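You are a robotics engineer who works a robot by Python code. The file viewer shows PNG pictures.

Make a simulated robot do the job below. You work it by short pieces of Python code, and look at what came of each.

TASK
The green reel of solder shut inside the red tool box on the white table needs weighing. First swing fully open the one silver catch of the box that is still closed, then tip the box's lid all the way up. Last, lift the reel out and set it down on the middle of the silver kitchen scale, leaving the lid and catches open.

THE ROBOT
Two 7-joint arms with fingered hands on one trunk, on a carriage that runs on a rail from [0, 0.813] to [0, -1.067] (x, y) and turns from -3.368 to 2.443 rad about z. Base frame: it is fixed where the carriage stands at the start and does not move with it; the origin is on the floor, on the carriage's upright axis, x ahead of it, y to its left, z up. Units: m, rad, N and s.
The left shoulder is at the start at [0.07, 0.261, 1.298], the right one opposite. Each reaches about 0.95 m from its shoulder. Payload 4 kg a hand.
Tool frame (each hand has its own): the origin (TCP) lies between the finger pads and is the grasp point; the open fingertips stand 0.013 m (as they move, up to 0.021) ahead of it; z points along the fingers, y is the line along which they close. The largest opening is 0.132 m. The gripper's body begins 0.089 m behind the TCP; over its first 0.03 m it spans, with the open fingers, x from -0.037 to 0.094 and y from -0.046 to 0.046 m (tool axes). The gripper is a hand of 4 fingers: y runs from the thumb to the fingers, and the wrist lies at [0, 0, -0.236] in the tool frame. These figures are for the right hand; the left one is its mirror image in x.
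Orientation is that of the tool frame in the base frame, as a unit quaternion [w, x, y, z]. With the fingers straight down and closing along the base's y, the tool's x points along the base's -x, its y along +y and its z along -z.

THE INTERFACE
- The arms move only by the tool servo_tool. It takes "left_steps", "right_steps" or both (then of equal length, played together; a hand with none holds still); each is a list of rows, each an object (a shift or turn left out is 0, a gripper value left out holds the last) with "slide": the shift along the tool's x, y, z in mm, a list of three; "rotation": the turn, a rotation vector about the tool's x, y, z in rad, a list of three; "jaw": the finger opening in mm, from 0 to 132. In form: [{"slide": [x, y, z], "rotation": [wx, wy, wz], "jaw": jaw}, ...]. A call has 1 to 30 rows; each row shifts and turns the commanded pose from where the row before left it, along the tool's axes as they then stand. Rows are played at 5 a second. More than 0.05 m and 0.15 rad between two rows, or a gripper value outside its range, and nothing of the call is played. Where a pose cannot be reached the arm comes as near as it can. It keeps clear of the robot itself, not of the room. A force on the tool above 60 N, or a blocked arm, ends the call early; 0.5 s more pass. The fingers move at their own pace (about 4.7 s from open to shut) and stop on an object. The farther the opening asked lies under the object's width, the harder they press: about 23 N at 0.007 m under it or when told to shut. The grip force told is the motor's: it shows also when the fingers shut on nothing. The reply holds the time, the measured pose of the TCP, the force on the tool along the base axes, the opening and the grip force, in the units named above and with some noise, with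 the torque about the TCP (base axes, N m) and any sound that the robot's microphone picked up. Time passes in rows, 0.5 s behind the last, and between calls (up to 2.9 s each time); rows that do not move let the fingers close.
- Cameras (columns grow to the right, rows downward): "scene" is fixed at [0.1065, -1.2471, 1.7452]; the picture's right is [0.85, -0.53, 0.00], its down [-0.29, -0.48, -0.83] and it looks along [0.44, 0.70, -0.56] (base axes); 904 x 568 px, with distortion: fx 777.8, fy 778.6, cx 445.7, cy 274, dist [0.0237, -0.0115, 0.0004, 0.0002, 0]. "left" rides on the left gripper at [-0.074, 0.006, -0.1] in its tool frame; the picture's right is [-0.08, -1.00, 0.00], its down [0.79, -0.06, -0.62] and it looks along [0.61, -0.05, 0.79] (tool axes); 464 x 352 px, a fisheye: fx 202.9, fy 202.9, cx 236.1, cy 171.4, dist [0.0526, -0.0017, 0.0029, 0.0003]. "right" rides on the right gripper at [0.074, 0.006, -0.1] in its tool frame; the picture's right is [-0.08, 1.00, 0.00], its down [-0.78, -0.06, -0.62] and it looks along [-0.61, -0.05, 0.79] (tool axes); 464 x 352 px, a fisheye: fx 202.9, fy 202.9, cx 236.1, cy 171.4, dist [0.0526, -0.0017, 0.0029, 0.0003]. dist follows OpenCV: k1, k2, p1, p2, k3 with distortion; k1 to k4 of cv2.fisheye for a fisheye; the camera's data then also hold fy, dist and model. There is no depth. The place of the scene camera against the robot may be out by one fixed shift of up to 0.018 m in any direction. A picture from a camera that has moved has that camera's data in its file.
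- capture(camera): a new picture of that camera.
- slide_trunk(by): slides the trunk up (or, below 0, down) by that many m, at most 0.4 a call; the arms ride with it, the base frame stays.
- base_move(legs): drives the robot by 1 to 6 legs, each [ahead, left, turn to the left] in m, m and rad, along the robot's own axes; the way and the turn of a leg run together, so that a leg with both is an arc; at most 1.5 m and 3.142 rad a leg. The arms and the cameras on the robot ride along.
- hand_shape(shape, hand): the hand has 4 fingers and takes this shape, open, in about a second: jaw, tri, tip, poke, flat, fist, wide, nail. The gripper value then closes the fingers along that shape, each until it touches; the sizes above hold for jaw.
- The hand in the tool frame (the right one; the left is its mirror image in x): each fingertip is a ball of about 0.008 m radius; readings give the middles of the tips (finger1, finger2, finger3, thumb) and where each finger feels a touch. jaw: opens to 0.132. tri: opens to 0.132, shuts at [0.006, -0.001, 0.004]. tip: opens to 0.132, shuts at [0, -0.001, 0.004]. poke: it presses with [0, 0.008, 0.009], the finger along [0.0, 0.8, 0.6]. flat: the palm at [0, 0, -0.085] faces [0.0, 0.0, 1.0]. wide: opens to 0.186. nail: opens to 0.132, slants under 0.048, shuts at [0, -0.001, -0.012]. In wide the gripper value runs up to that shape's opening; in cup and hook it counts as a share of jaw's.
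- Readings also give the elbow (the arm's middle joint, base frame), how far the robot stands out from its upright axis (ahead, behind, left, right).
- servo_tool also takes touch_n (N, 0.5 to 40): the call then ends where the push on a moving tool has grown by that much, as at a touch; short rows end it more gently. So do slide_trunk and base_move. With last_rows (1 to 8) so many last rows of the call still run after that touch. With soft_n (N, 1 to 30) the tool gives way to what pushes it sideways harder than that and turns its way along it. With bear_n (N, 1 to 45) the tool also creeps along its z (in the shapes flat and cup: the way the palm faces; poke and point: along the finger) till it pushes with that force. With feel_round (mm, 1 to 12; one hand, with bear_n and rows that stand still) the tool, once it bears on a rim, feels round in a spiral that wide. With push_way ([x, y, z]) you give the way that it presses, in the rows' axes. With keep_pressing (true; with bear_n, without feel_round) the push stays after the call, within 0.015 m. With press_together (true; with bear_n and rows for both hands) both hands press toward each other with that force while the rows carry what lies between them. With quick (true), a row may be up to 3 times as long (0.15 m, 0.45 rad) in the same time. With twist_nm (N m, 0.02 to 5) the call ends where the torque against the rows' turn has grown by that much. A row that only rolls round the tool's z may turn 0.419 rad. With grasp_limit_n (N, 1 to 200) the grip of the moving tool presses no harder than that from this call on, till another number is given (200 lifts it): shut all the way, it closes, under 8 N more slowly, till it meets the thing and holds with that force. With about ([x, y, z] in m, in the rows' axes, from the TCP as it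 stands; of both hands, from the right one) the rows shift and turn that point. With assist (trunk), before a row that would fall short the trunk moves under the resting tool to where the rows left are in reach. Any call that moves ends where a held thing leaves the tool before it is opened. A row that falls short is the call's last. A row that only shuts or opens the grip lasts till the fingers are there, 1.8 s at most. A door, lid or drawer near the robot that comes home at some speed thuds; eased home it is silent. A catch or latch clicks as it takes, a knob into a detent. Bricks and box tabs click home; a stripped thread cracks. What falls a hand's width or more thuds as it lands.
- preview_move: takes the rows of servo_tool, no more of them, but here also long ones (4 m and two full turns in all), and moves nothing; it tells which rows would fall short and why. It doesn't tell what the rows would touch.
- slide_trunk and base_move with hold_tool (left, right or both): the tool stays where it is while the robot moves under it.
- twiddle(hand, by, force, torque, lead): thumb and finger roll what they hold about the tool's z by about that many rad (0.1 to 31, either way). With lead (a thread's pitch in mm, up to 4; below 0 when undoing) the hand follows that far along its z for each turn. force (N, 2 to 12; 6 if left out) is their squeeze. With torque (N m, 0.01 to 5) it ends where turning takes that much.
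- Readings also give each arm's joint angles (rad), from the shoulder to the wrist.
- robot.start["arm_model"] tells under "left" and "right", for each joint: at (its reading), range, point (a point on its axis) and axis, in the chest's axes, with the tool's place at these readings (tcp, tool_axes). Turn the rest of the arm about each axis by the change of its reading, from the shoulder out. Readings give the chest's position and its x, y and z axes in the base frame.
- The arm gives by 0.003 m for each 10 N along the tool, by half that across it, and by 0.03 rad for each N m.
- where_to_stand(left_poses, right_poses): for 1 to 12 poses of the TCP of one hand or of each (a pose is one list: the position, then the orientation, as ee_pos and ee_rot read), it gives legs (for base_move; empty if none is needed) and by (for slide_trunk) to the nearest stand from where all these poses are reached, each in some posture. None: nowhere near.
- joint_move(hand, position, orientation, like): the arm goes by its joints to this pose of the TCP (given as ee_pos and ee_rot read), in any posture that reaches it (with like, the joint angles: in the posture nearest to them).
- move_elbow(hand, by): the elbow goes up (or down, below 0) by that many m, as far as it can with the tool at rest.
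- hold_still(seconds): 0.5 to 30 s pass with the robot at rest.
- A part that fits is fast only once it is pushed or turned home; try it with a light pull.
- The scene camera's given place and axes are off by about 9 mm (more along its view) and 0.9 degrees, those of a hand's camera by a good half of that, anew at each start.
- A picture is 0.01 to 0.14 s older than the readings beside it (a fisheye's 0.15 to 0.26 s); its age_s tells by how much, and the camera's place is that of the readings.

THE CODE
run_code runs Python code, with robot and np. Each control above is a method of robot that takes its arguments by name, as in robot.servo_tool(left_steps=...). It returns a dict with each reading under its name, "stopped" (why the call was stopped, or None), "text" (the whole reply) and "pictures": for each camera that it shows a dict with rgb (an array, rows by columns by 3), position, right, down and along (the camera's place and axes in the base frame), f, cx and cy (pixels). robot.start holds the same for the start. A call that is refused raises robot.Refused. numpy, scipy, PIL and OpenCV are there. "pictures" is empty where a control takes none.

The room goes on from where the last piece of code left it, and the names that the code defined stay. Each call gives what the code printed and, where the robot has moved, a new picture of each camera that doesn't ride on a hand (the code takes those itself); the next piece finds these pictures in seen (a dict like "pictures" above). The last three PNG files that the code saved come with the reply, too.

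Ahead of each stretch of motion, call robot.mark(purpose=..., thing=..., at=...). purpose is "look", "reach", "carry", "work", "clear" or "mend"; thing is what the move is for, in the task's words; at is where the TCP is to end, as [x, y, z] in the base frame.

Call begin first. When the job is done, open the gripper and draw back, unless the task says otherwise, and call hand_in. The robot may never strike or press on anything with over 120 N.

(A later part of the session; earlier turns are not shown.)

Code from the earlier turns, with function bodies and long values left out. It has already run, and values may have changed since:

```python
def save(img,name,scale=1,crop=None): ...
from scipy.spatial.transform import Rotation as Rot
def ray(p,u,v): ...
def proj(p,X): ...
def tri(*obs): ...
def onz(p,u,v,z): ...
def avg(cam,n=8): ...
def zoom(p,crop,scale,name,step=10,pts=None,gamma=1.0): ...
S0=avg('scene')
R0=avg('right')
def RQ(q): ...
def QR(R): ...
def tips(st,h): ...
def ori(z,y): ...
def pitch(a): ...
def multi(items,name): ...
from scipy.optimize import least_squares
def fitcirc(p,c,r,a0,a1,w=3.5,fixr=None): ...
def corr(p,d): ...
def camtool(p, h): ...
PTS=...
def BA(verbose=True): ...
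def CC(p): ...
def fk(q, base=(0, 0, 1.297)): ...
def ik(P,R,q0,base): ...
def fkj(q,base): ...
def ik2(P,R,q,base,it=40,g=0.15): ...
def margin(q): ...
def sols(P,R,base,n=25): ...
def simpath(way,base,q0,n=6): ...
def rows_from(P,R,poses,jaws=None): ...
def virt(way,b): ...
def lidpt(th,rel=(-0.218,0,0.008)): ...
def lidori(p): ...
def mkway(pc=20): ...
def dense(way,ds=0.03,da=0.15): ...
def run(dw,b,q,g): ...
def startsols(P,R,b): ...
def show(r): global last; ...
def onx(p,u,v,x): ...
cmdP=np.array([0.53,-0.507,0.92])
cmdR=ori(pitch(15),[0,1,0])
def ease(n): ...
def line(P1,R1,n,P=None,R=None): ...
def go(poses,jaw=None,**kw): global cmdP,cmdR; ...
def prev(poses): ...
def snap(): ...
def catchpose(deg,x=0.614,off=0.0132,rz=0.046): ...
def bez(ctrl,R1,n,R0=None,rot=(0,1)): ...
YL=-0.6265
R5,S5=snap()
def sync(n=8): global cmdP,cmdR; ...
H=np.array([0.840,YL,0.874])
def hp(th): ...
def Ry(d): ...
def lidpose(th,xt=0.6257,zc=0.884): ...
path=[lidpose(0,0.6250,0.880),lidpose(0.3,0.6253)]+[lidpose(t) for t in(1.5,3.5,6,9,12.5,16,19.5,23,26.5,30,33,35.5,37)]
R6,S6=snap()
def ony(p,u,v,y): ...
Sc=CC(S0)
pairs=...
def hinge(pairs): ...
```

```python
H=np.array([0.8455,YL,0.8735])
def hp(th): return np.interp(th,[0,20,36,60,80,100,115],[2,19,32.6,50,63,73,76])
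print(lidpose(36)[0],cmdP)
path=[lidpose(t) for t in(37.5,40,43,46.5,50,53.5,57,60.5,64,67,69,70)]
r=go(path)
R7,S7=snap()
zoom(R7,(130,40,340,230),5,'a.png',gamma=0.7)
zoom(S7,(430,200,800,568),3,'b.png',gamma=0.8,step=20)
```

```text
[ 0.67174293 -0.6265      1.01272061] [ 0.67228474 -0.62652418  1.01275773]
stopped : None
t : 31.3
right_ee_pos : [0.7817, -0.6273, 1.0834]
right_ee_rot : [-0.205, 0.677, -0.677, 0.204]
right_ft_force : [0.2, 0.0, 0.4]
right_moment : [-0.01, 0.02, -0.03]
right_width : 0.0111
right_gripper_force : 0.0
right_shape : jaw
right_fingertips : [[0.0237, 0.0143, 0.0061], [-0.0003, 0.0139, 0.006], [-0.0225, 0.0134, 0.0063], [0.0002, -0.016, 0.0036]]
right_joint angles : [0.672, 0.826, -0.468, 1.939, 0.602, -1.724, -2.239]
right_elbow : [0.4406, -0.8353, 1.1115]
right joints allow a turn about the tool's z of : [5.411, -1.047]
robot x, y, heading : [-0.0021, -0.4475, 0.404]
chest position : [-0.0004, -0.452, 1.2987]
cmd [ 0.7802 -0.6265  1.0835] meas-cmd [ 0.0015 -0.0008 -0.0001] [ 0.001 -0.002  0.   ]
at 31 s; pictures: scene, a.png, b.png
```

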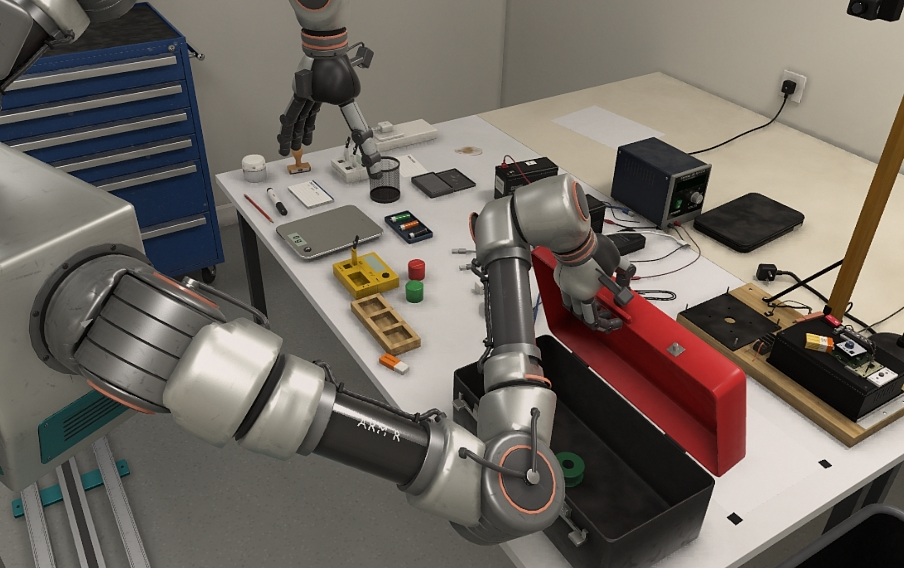

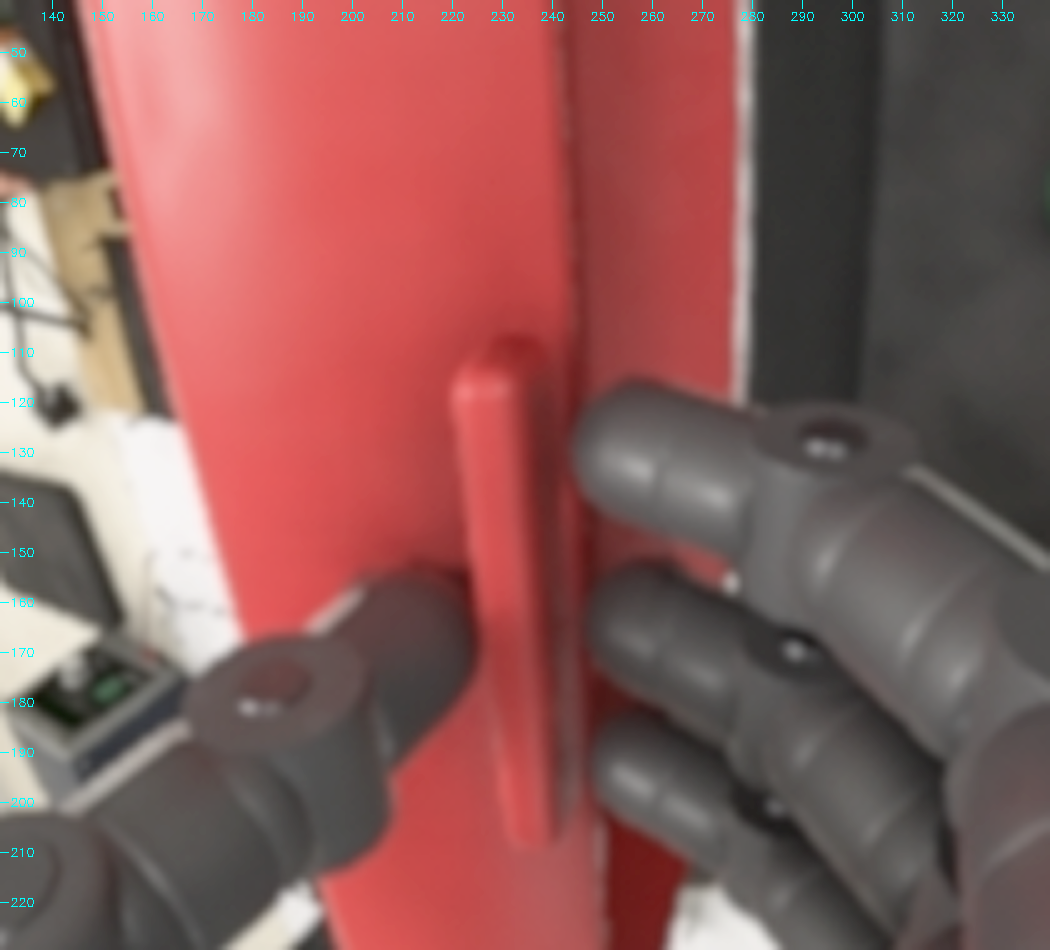

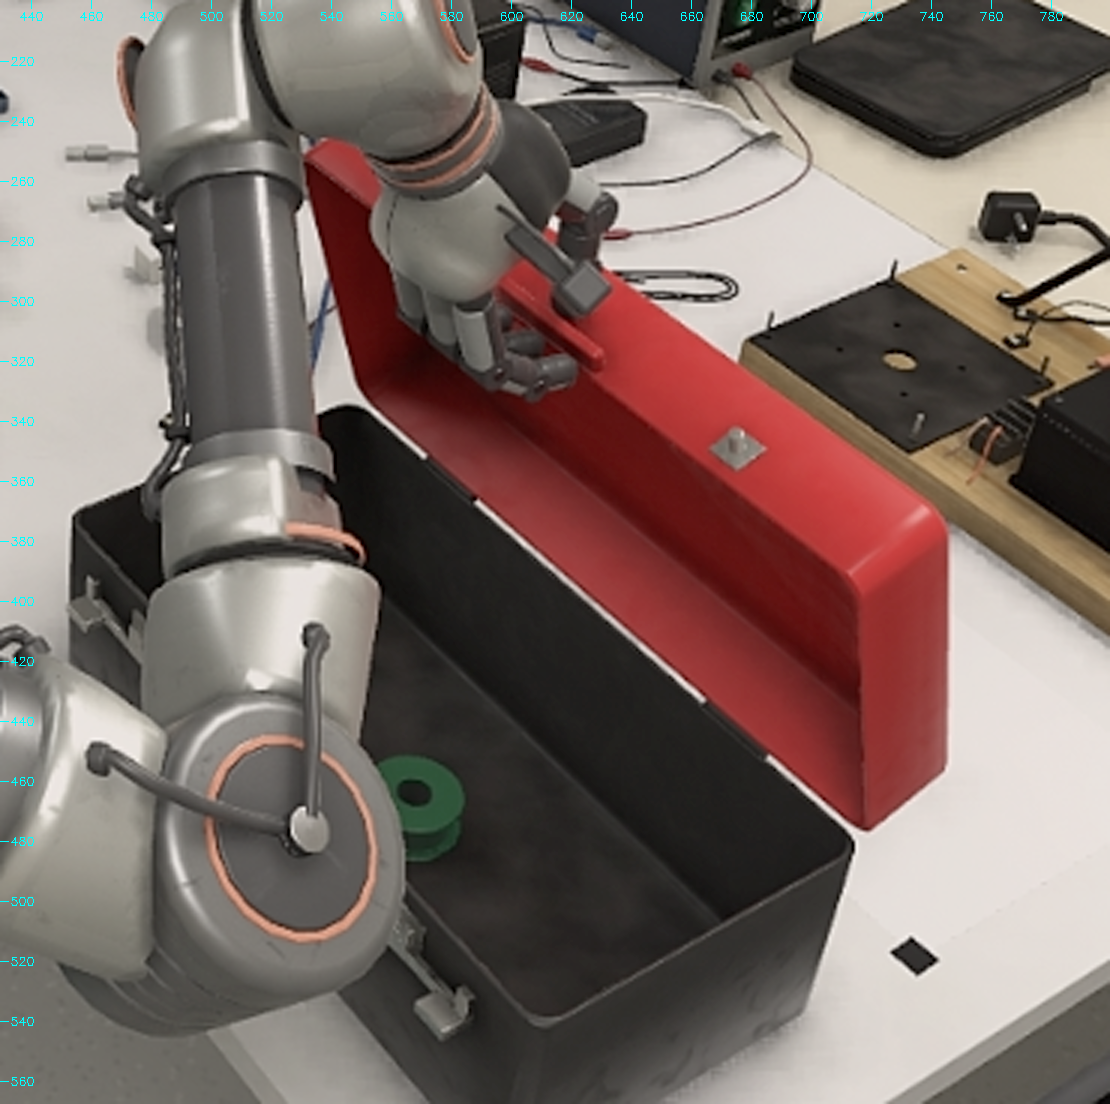

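```python
p7=[(ony(CC(R5),215,115,-0.6598),ony(CC(R7),220,118,-0.6598)),(ony(CC(R5),229.5,205.7,-0.593),ony(CC(R7),231.7,209,-0.593)),
(ony(Sc,561.7,493.7,-0.7382),ony(Sc,675,344,-0.7382)),(ony(Sc,571.3,500.3,-0.7473),ony(Sc,675,355.8,-0.7473)),(ony(Sc,714.3,484.3,-0.8225),ony(Sc,718,475.8,-0.8225)),(ony(Sc,611,541,-0.8225),ony(Sc,715.5,396,-0.8225))]
hinge(p7)
for a,b in p7: print(a.round(4),b.round(4),np.linalg.norm((a-H)[[0,2]]).round(4),np.linalg.norm((b-H)[[0,2]]).round(4))
def totool(p,X):
    A=np.stack([p['right'],p['down'],p['along']],1); U,_,Vt=np.linalg.svd(A); A=U@Vt
    A0=np.stack([R0['right'],R0['down'],R0['along']],1); Ct=np.diag([-1,1,-1.])@A0
    return Ct@(A.T@(np.array(X)-p['position']))+np.array([0.0743,0.0057,-0.1])
for p,pp in[(R5,[p7[0][0],p7[1][0]]),(R6,[pairs[5][1],pairs[6][1]]),(R7,[p7[0][1],p7[1][1]])]: print([totool(p,x).round(4) for x in pp])
sync()
prev([lidpose(t,0.6257,0.878) for t in range(80,121,5)])
```

```text
[ 0.85    0.8704 69.6764] [ 1.3 -0.7  0.4  0.9 -0.3  2.7 -0.4 -0.4  1.1 -3.4 -2.2  0.8]
[ 0.6235 -0.6598  0.8839] [ 0.7828 -0.6598  1.0881] 0.2222 0.2236
[ 0.6237 -0.593   0.8843] [ 0.7841 -0.593   1.0865] 0.2221 0.2217
[ 0.6229 -0.7382  0.8911] [ 0.7908 -0.7382  1.0878] 0.2233 0.2212
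[ 0.6339 -0.7473  0.88  ] [ 0.7844 -0.7473  1.0767] 0.2117 0.2122
[ 0.8387 -0.8225  0.8666] [ 0.8414 -0.8225  0.883 ] 0.0097 0.0103
[ 0.641  -0.8225  0.8728] [ 0.7819 -0.8225  1.0664] 0.2045 0.2031
[array([ 0.0346, -0.0076,  0.0028]), array([-0.0322, -0.0066,  0.0028])]
[array([ 0.0349, -0.001 ,  0.0007]), array([-0.0319, -0.0014,  0.0007])]
[array([ 0.0353, -0.0046, -0.0034]), array([-0.0315, -0.005 , -0.001 ])]
sync [ 0.7801 -0.6262  1.0834] d [-0.0001  0.0003 -0.0001] [-0.0002  0.0001  0.    ] res 0.0013
right hand would fall short: row 9 (row 9: the arm is stretched; short by 0.018 m and 0.0 rad; no clear posture reaches the last pose from here; it does with the tool turned by [0.0, -0.524, 0.0] rad about the base axes; with assist the robot looks for a place from which the rows are in reach)
right fingertips at the last pose, as now bent (base frame): [[0.943, -0.65, 1.046], [0.943, -0.627, 1.046], [0.943, -0.604, 1.046], [0.971, -0.627, 1.055]]
at 31 s; pictures: scene
```

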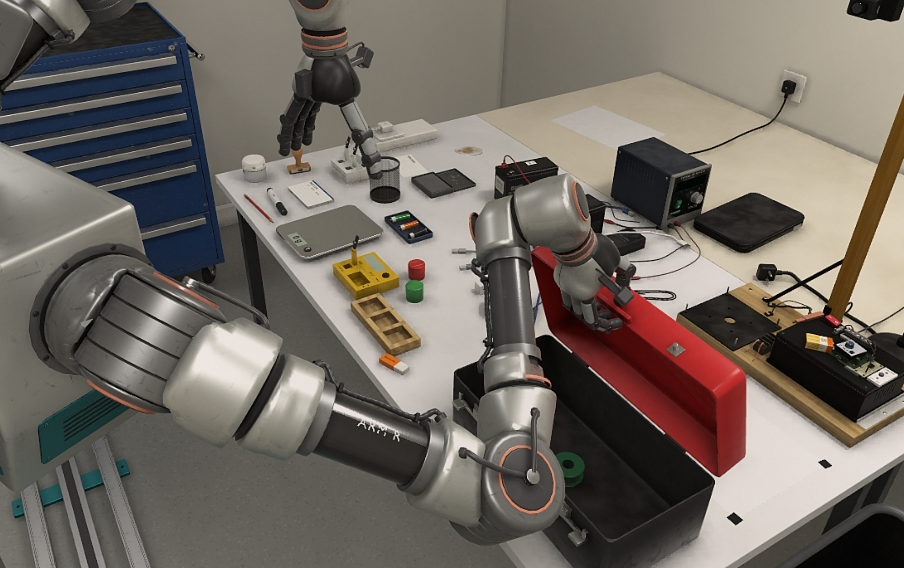

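```python
H=np.array([0.846,YL,0.8735])
def lidpose2(th,jaw,xt=0.6258):
    R=lidori(hp(th)); tw=H+Ry(th).apply(np.array([xt,YL,0.893])-H)
    return (tw-R.apply([0,-0.010-jaw/2000,0.0033]),R)
print(lidpose2(71,12)[0],cmdP)
ths=[72.5,74.5,77,79.5,82,84.5,87,89.5,92,94,96,98,99.3,100]
jaws=[12,15,18,21,24,27,30,33,36,39,42,45,48,48]
path=[lidpose2(t,j) for t,j in zip(ths,jaws)]
r=go(path,jaw=jaws)
R8,S8=snap()
zoom(R8,(130,40,340,230),5,'a.png',gamma=0.7)
zoom(S8,(500,170,870,568),3,'b.png',gamma=0.8,step=20)
```

```text
[ 0.77751595 -0.6265      1.08214501] [ 0.7801456  -0.62622344  1.08343104]
stopped : None
t : 34.6
right_ee_pos : [0.8709, -0.6274, 1.0809]
right_ee_rot : [0.106, -0.699, 0.699, -0.106]
right_ft_force : [1.6, -0.4, 0.0]
right_moment : [-0.01, 0.01, -0.02]
right_width : 0.05
right_gripper_force : 0.0
right_shape : jaw
right_fingertips : [[0.023, 0.0325, 0.0047], [-0.0001, 0.0319, 0.0055], [-0.0229, 0.0322, 0.0055], [-0.0001, -0.0356, 0.0041]]
right_touch : [None, None, None, [0.0001, -0.0278, 0.0007]]
right_joint angles : [1.075, 0.648, -0.607, 1.26, 0.756, -1.759, -2.522]
right_elbow : [0.5075, -0.7492, 1.1754]
right joints allow a turn about the tool's z of : [6.283, -0.524]
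robot x, y, heading : [-0.0021, -0.4475, 0.404]
chest position : [-0.0001, -0.4518, 1.2984]
cmd [ 0.87   -0.6265  1.0802] meas-cmd [ 0.0009 -0.0009  0.0007] [-0.    -0.004 -0.   ]
at 35 s; pictures: scene, a.png, b.png
```

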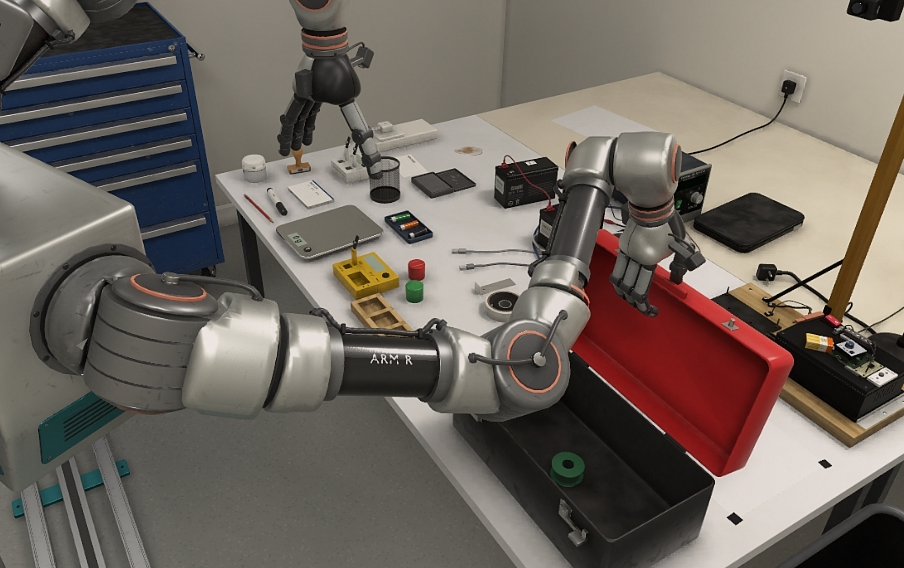

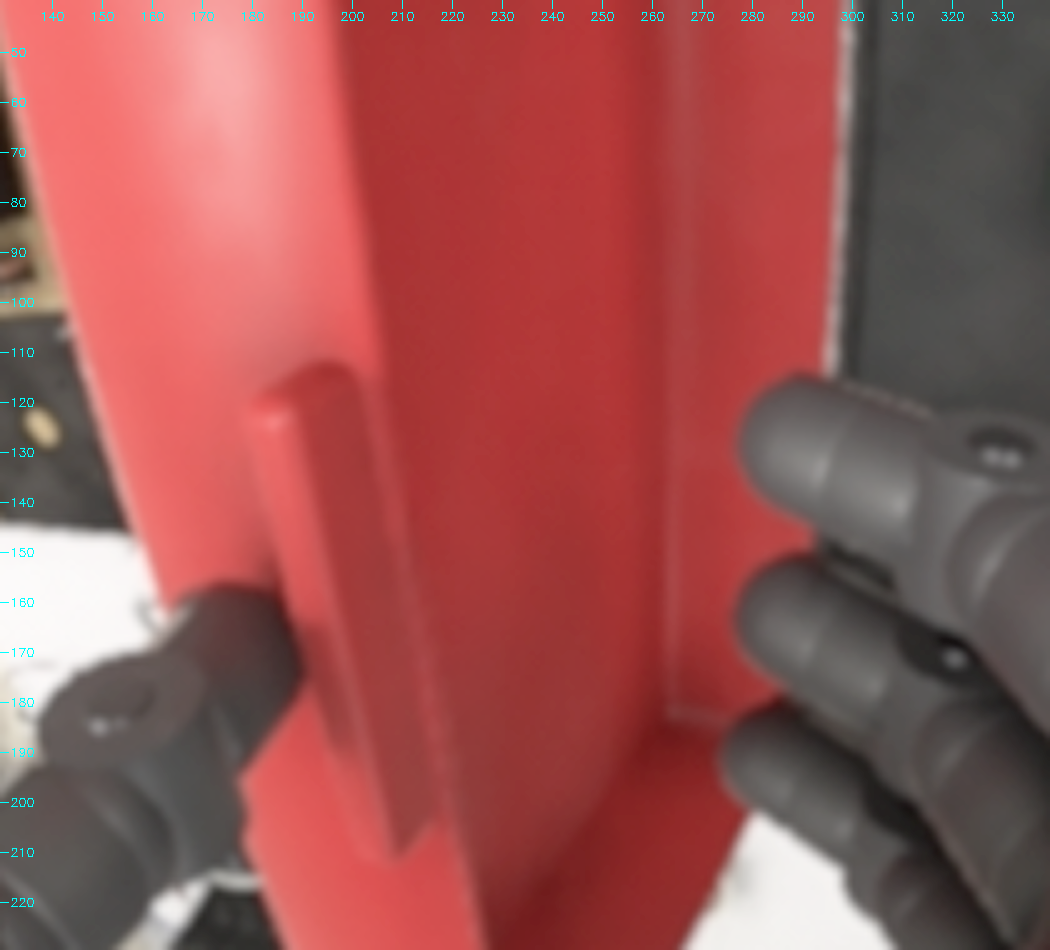

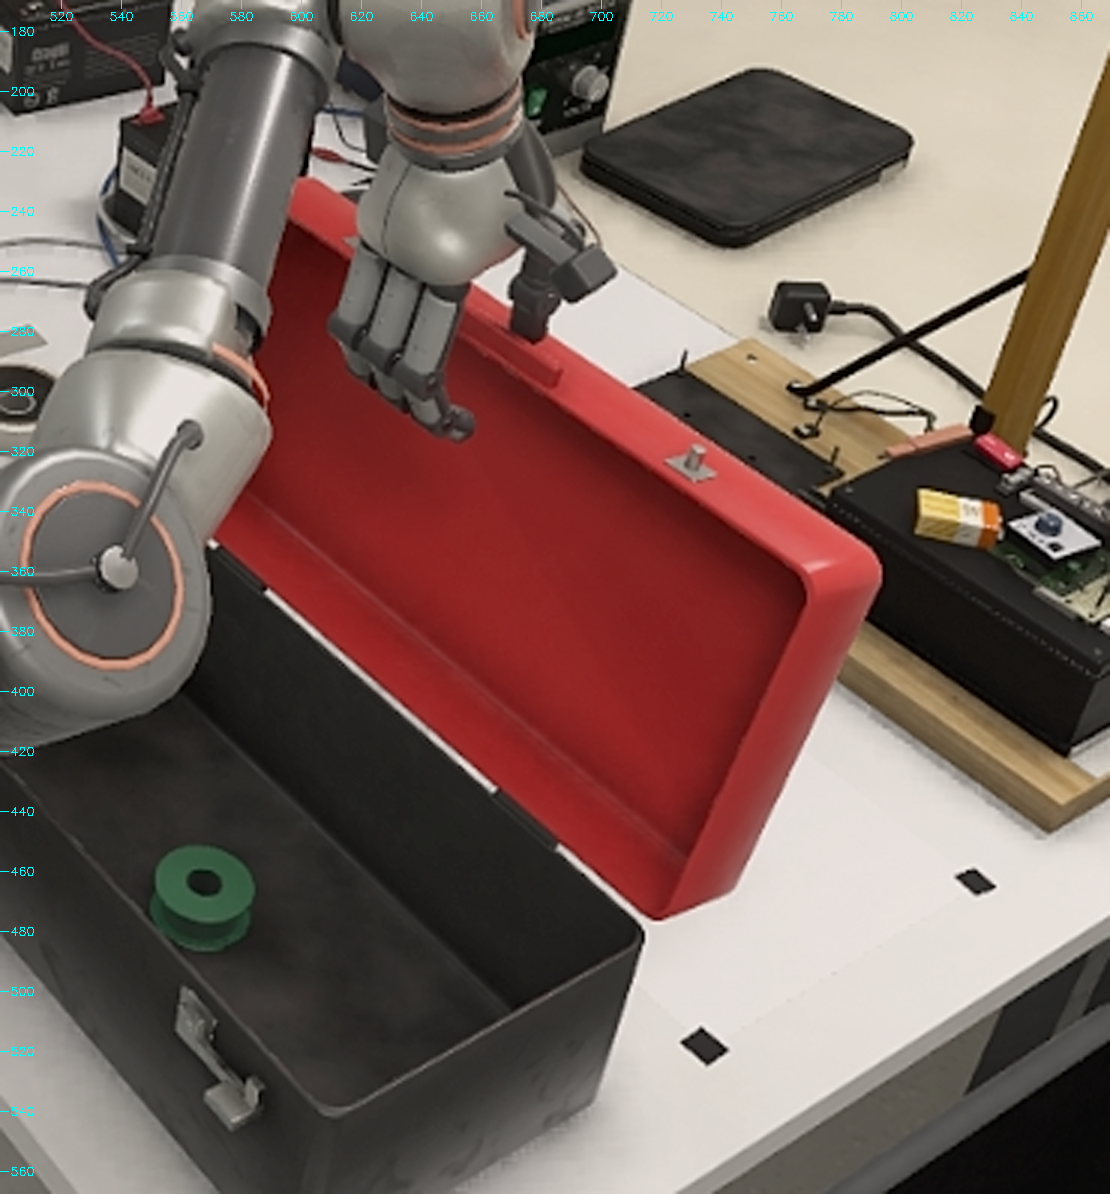

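```python
ths=[101,102.2,103.5,104.8,106.1,107.4,108.7,110,111,112]
jaws=[51,54,57,60,63,66,69,72,75,78]
path=[lidpose2(t,j,0.6262) for t,j in zip(ths,jaws)]
prev(path)
r=go(path,jaw=jaws)
R9,S9=snap()
save(R9['rgb'],'r.png',2)
zoom(S9,(500,170,870,568),3,'b.png',gamma=0.8,step=20)
```

```text
every row is in reach
right fingertips at the last pose, as now bent (base frame): [[0.869, -0.65, 1.048], [0.869, -0.627, 1.048], [0.869, -0.604, 1.048], [0.934, -0.627, 1.066]]
stopped : None
t : 37.1
right_ee_pos : [0.8985, -0.6268, 1.0624]
right_ee_rot : [-0.09, 0.702, -0.701, 0.089]
right_ft_force : [0.4, 0.1, 0.1]
right_moment : [0.01, -0.03, -0.01]
right_width : 0.0769
right_gripper_force : 0.0
right_shape : jaw
right_fingertips : [[0.0238, 0.0469, 0.0053], [-0.0001, 0.046, 0.0048], [-0.0239, 0.0465, 0.0047], [0.0002, -0.0496, 0.004]]
right_touch : [None, None, None, [-0.0002, -0.0463, 0.0112]]
right_joint angles : [1.176, 0.574, -0.672, 0.988, 0.763, -1.672, -2.625]
right_elbow : [0.5185, -0.715, 1.1945]
right joints allow a turn about the tool's z of : [6.109, -0.524]
robot x, y, heading : [-0.0021, -0.4475, 0.404]
chest position : [-0.0005, -0.4519, 1.2984]
cmd [ 0.8982 -0.6265  1.0608] meas-cmd [ 0.0003 -0.0003  0.0016] [0.001 0.001 0.002]
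at 37 s; pictures: scene, r.png, b.png
```

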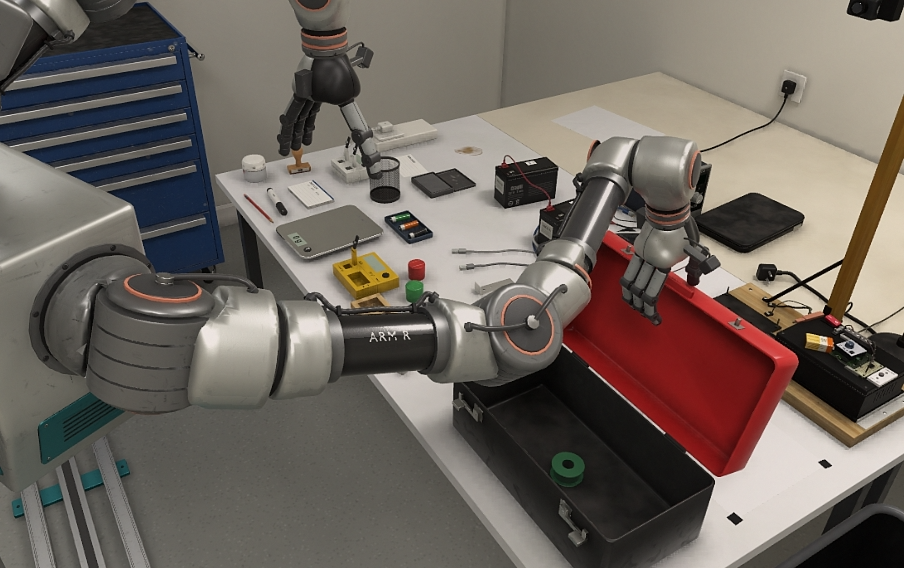

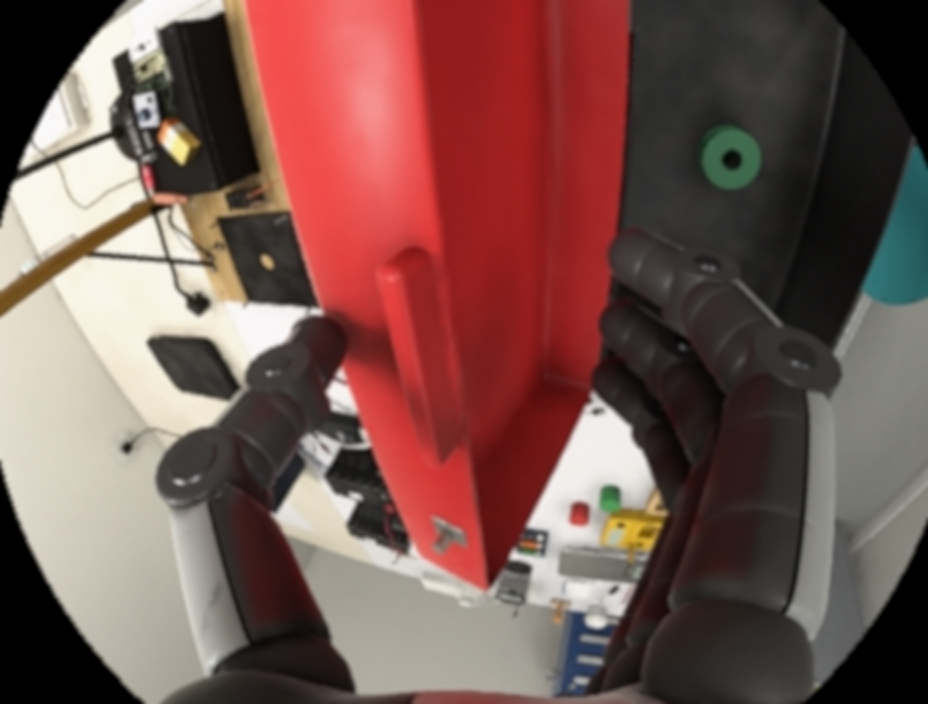

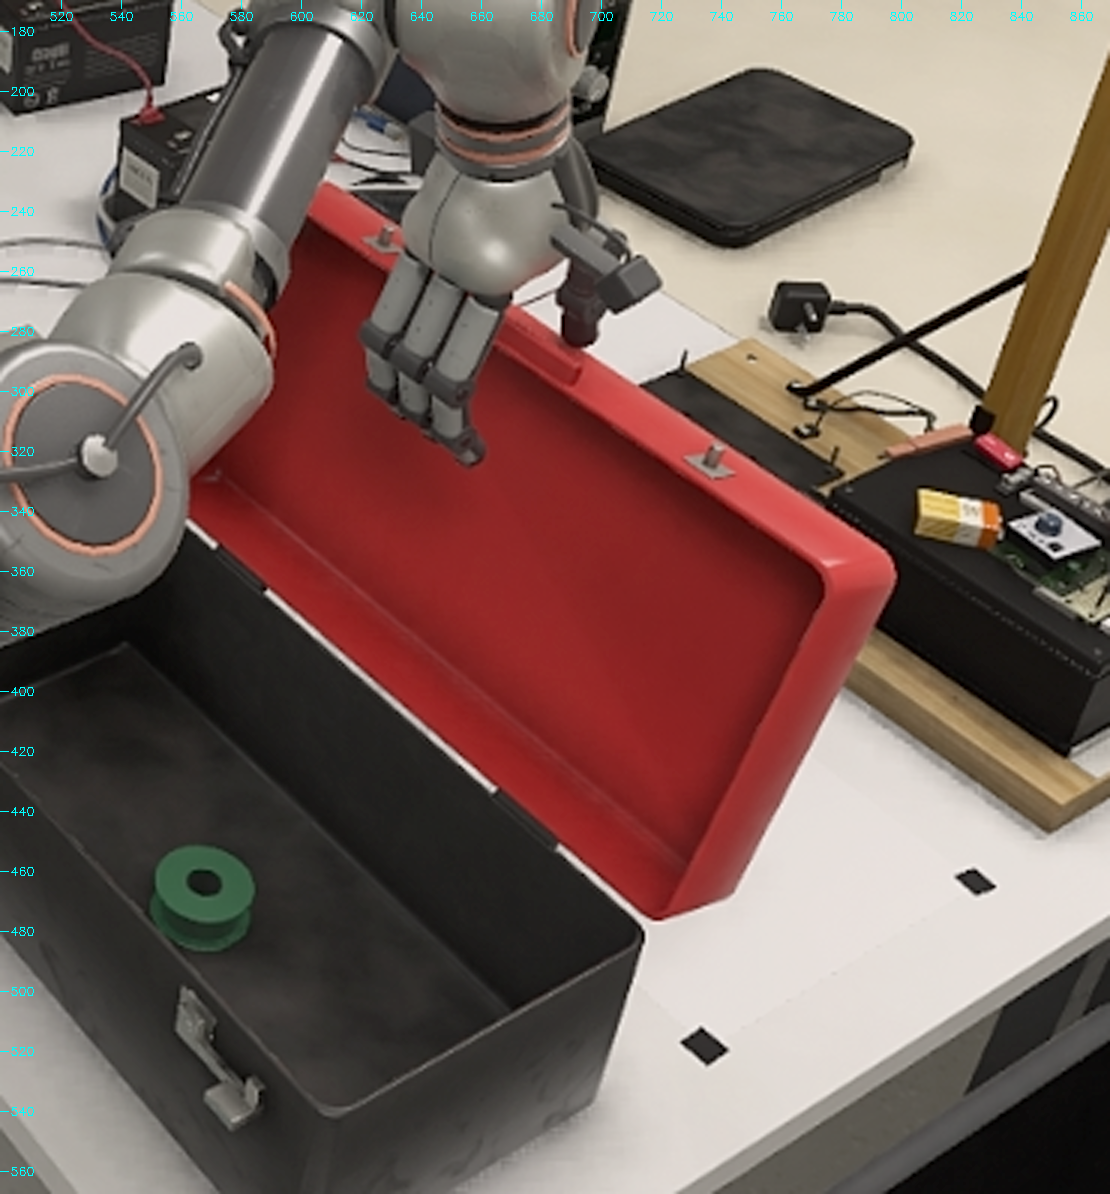

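```python
multi([(S9,(542,443,594,495),11,0.6),(R9,(342,55,390,103),11,0.6)],'a.png')
multi([(R6,(326,60,380,112),11,0.6),(R8,(335,55,390,107),11,0.6)],'b.png')
multi([(R9,(250,235,345,320),10,0.8)],'c.png')
```

```text
at 37 s; pictures: a.png, b.png, c.png
```

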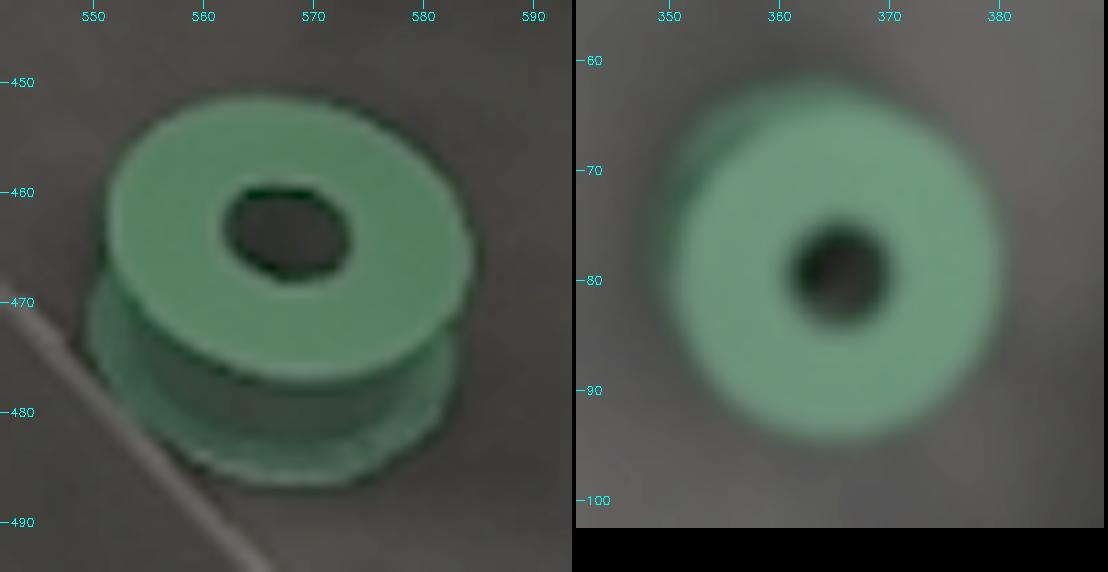

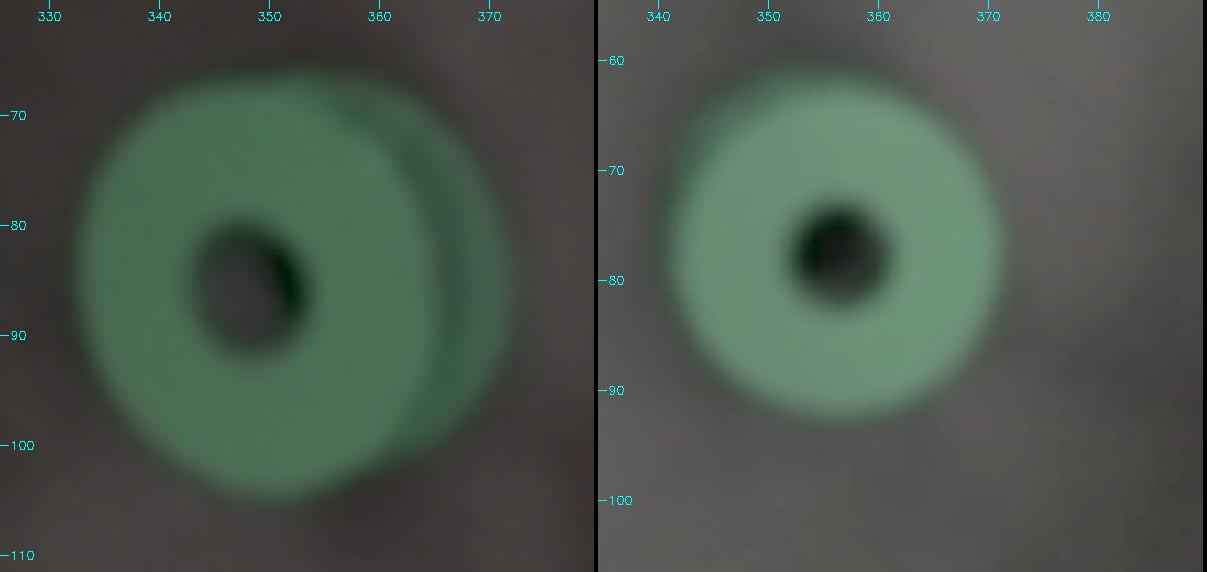

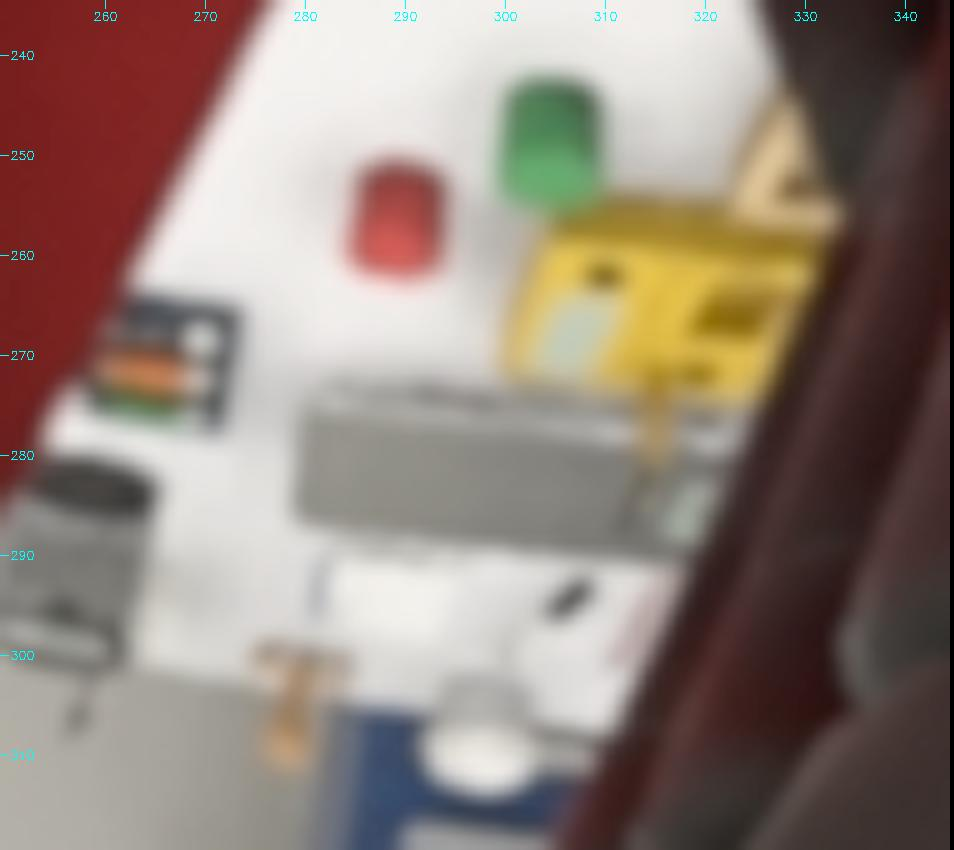

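```python
PTS['reel']=[(S0,567.7,463.7),(R9,365.5,79.3),(R6,348.4,85.8),(R8,356.5,77.7)]
PTS['green'].append((R9,304.6,248.8)); PTS['pencap'].append((R9,306.2,294.3))
PTS['ybtn']=[(S0,385,274.7),(R9,309.8,261.8)]
PTS['red']=[(S0,416,269),(R9,289.3,256.3)]
D,W=BA(False); print(D)
for n in['reel','green','pencap','ybtn','red','button','disp','m1','boxb']: print(n,W[n].round(4),[(proj(CC(p),W[n])[0]-[u,v]).round(1).tolist() for p,u,v in PTS[n]])
zt=W['reel'][2]; Sc=CC(S0)
print('radius',[np.linalg.norm(onz(Sc,u,v,zt)-W['reel']).round(4) for u,v in[(551,462),(584.6,466),(566,451)]],[np.linalg.norm(onz(CC(R8),u,v,zt)-W['reel']).round(4) for u,v in[(371.3,77.5),(356.5,92.7)]])
for zb in(0.752,0.756,0.76): print(zb,[np.linalg.norm((onz(Sc,u,v,zb)-W['reel'])[:2]).round(4) for u,v in[(568,486.8)]],np.linalg.norm((onz(CC(R6),372.2,85,zb)-W['reel'])[:2]).round(4))
zs=W['button'][2]
E={'far(+y)':[(285,221.5),(335,206.5)],'back':[(360,209.5),(378,225.5)],'near(-y)':[(315,255),(372,235.3)],'front':[(280,235.5),(297,253)]}
for k,v in E.items(): print(k,[onz(Sc,a,b,zs) for a,b in v])
sync()
```

```text
{'scene': array([-0.00067116,  0.00562536, -0.01475534, -0.00593805,  0.00646863, -0.0139178 ]), 'right': array([ 0.00017009, -0.00361828,  0.00681201, -0.00576677,  0.00227723, -0.00358932]), 'left': array([-0.00042539, -0.0016515 , -0.00656083, -0.00552751,  0.00938924, -0.00167082])}
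reel [ 0.7387 -0.6262  0.7765] [[-0.3, 0.7], [0.5, -0.1], [-0.8, 0.1], [-0.3, 0.1]]
green [ 0.7697 -0.0647  0.7658] [[0.0, 0.1], [0.5, 0.6], [0.3, -0.3]]
pencap [0.6617 0.428  0.7605] [[0.1, 0.1], [-0.7, -0.0], [-0.9, 0.1], [0.8, 0.0]]
ybtn [0.737  0.0054 0.7788] [[-0.0, -0.0], [0.0, -0.0]]
red [0.8161 0.0065 0.7661] [[-0.0, 0.0], [-0.0, 0.1]]
button [0.6359 0.2038 0.7691] [[-0.2, 0.1], [-0.0, -0.0], [-0.2, 0.4]]
disp [0.6338 0.2594 0.7676] [[-0.0, -0.2], [-0.1, 0.0], [-0.6, -0.2]]
m1 [ 1.1364 -0.5423  0.7503] [[-0.0, 0.0], [0.0, 0.1]]
boxb [ 0.6394 -0.4334  0.7515] [[0.3, -0.3], [-0.3, 0.2], [-0.2, -0.5]]
radius [np.float64(0.0267), np.float64(0.0277), np.float64(0.0291)] [np.float64(0.0286), np.float64(0.0284)]
0.752 [np.float64(0.0253)] 0.0287
0.756 [np.float64(0.0287)] 0.0303
0.76 [np.float64(0.0322)] 0.0321
far(+y) [array([0.6401, 0.3461, 0.7691]), array([0.7775, 0.3529, 0.7691])]
back [array([0.8255, 0.3074, 0.7691]), array([0.8283, 0.2147, 0.7691])]
near(-y) [array([0.6422, 0.17  , 0.7691]), array([0.7948, 0.1813, 0.7691])]
front [array([0.605 , 0.2906, 0.7691]), array([0.6099, 0.1986, 0.7691])]
sync [ 0.8985 -0.6267  1.0607] d [ 0.0003 -0.0002 -0.0002] [ 0.0003 -0.0001  0.0005] res 0.0013
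at 37 s; pictures: scene
```

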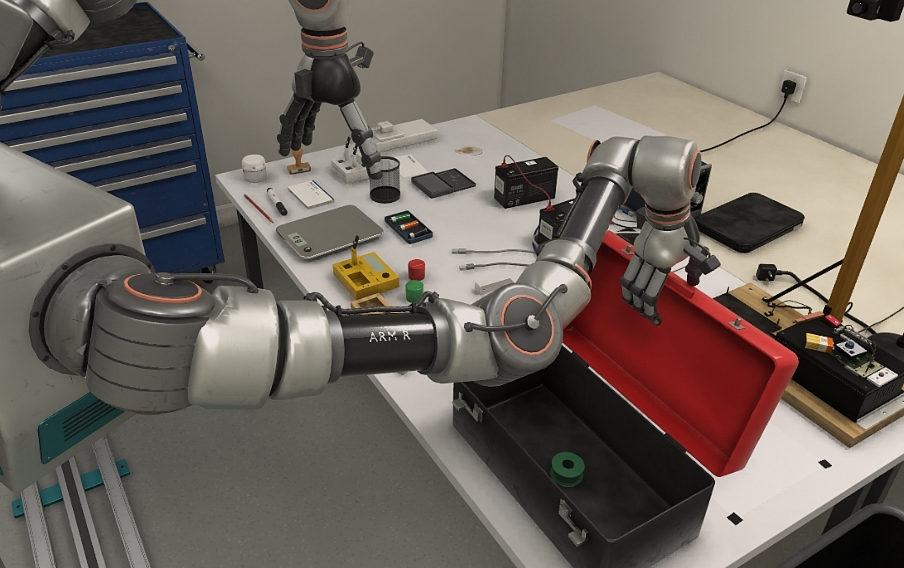

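```python
REEL=np.array([0.7387,-0.6262,0.772]); Rd=lidori(90)
path=bez([[0.899,YL,1.10],[0.875,YL,1.128],[0.79,YL,1.125],[REEL[0],REEL[1],1.06],[REEL[0],REEL[1],0.95],[REEL[0],REEL[1],0.83]],Rd,22,rot=(0.15,0.65))
lidpts=np.array([H+Ry(104).apply(np.array([x,YL,z])-H) for x,z in [(0.6235,0.878),(0.6235,0.884)]+[(0.636,z) for z in np.linspace(0.874,0.929,8)]+[(0.84,0.874)]]+[[0.636,YL,0.873],[0.838,YL,0.873]])
hpts=np.array([[0,-0.0496,0.004],[0,-0.06,-0.02],[0,-0.066,-0.045],[0,0.046,0.005],[0,0.062,-0.02],[0,0.066,-0.045]])
for P,R in path:
    w=P+R.apply(hpts); print(P.round(3),np.linalg.norm((w[:,None]-lidpts[None])[:,:,[0,2]],axis=2).min().round(3))
prev(path+[(REEL,Rd),(REEL+[0,0,0.18],Rd)])
```

```text
[ 0.898 -0.627  1.072] 0.016
[ 0.896 -0.627  1.086] 0.029
[ 0.891 -0.627  1.102] 0.038
[ 0.879 -0.627  1.115] 0.041
[ 0.86  -0.626  1.122] 0.042
[ 0.838 -0.626  1.125] 0.046
[ 0.816 -0.626  1.122] 0.055
[ 0.793 -0.626  1.113] 0.068
[ 0.774 -0.626  1.098] 0.078
[ 0.759 -0.626  1.078] 0.085
[ 0.75  -0.626  1.054] 0.089
[ 0.745 -0.626  1.029] 0.089
[ 0.742 -0.626  1.004] 0.094
[ 0.74  -0.626  0.979] 0.105
[ 0.739 -0.626  0.955] 0.092
[ 0.739 -0.626  0.932] 0.074
[ 0.739 -0.626  0.911] 0.06
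[ 0.739 -0.626  0.891] 0.051
[ 0.739 -0.626  0.872] 0.044
[ 0.739 -0.626  0.856] 0.039
[ 0.739 -0.626  0.842] 0.036
[ 0.739 -0.626  0.83 ] 0.033
every row is in reach
right fingertips at the last pose, as now bent (base frame): [[0.692, -0.649, 0.947], [0.693, -0.626, 0.947], [0.692, -0.603, 0.947], [0.789, -0.626, 0.948]]
at 37 s; pictures: scene
```

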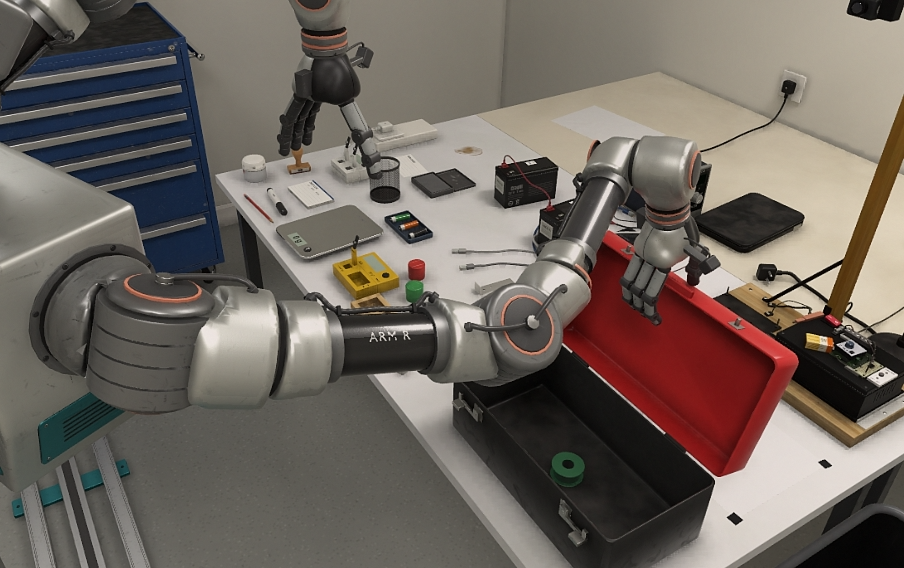

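```python
robot.mark(purpose='reach',thing='the green reel of solder',at=REEL.tolist())
r=go(path)
R10,S10=snap()
zoom(R10,(110,20,370,240),4,'a.png',gamma=0.7)
zoom(S10,(440,200,820,568),3,'b.png',gamma=0.8,step=20)
print(proj(CC(R10),W['reel']))
```

```text
stopped : None
t : 41.8
right_ee_pos : [0.7393, -0.6249, 0.8298]
right_ee_rot : [0.001, -0.706, 0.708, 0.0]
right_ft_force : [-0.4, -0.6, 0.6]
right_moment : [-0.01, 0.03, 0.02]
right_width : 0.0776
right_gripper_force : 0.1
right_shape : jaw
right_fingertips : [[0.0238, 0.0469, 0.0053], [-0.0001, 0.046, 0.0048], [-0.0239, 0.0465, 0.0047], [0.0001, -0.0497, 0.0037]]
right_joint angles : [0.791, 0.808, -0.979, 1.401, 1.075, -1.463, -2.276]
right_elbow : [0.4582, -0.8141, 1.1167]
right joints allow a turn about the tool's z of : [6.283, -0.698]
robot x, y, heading : [-0.0021, -0.4475, 0.404]
chest position : [-0.0002, -0.4519, 1.2988]
cmd [ 0.7387 -0.6262  0.83  ] meas-cmd [ 0.0006  0.0013 -0.0002] [ 0.001 -0.001 -0.003]
[[233.89643697 125.69917603]]
at 42 s; pictures: scene, a.png, b.png
```

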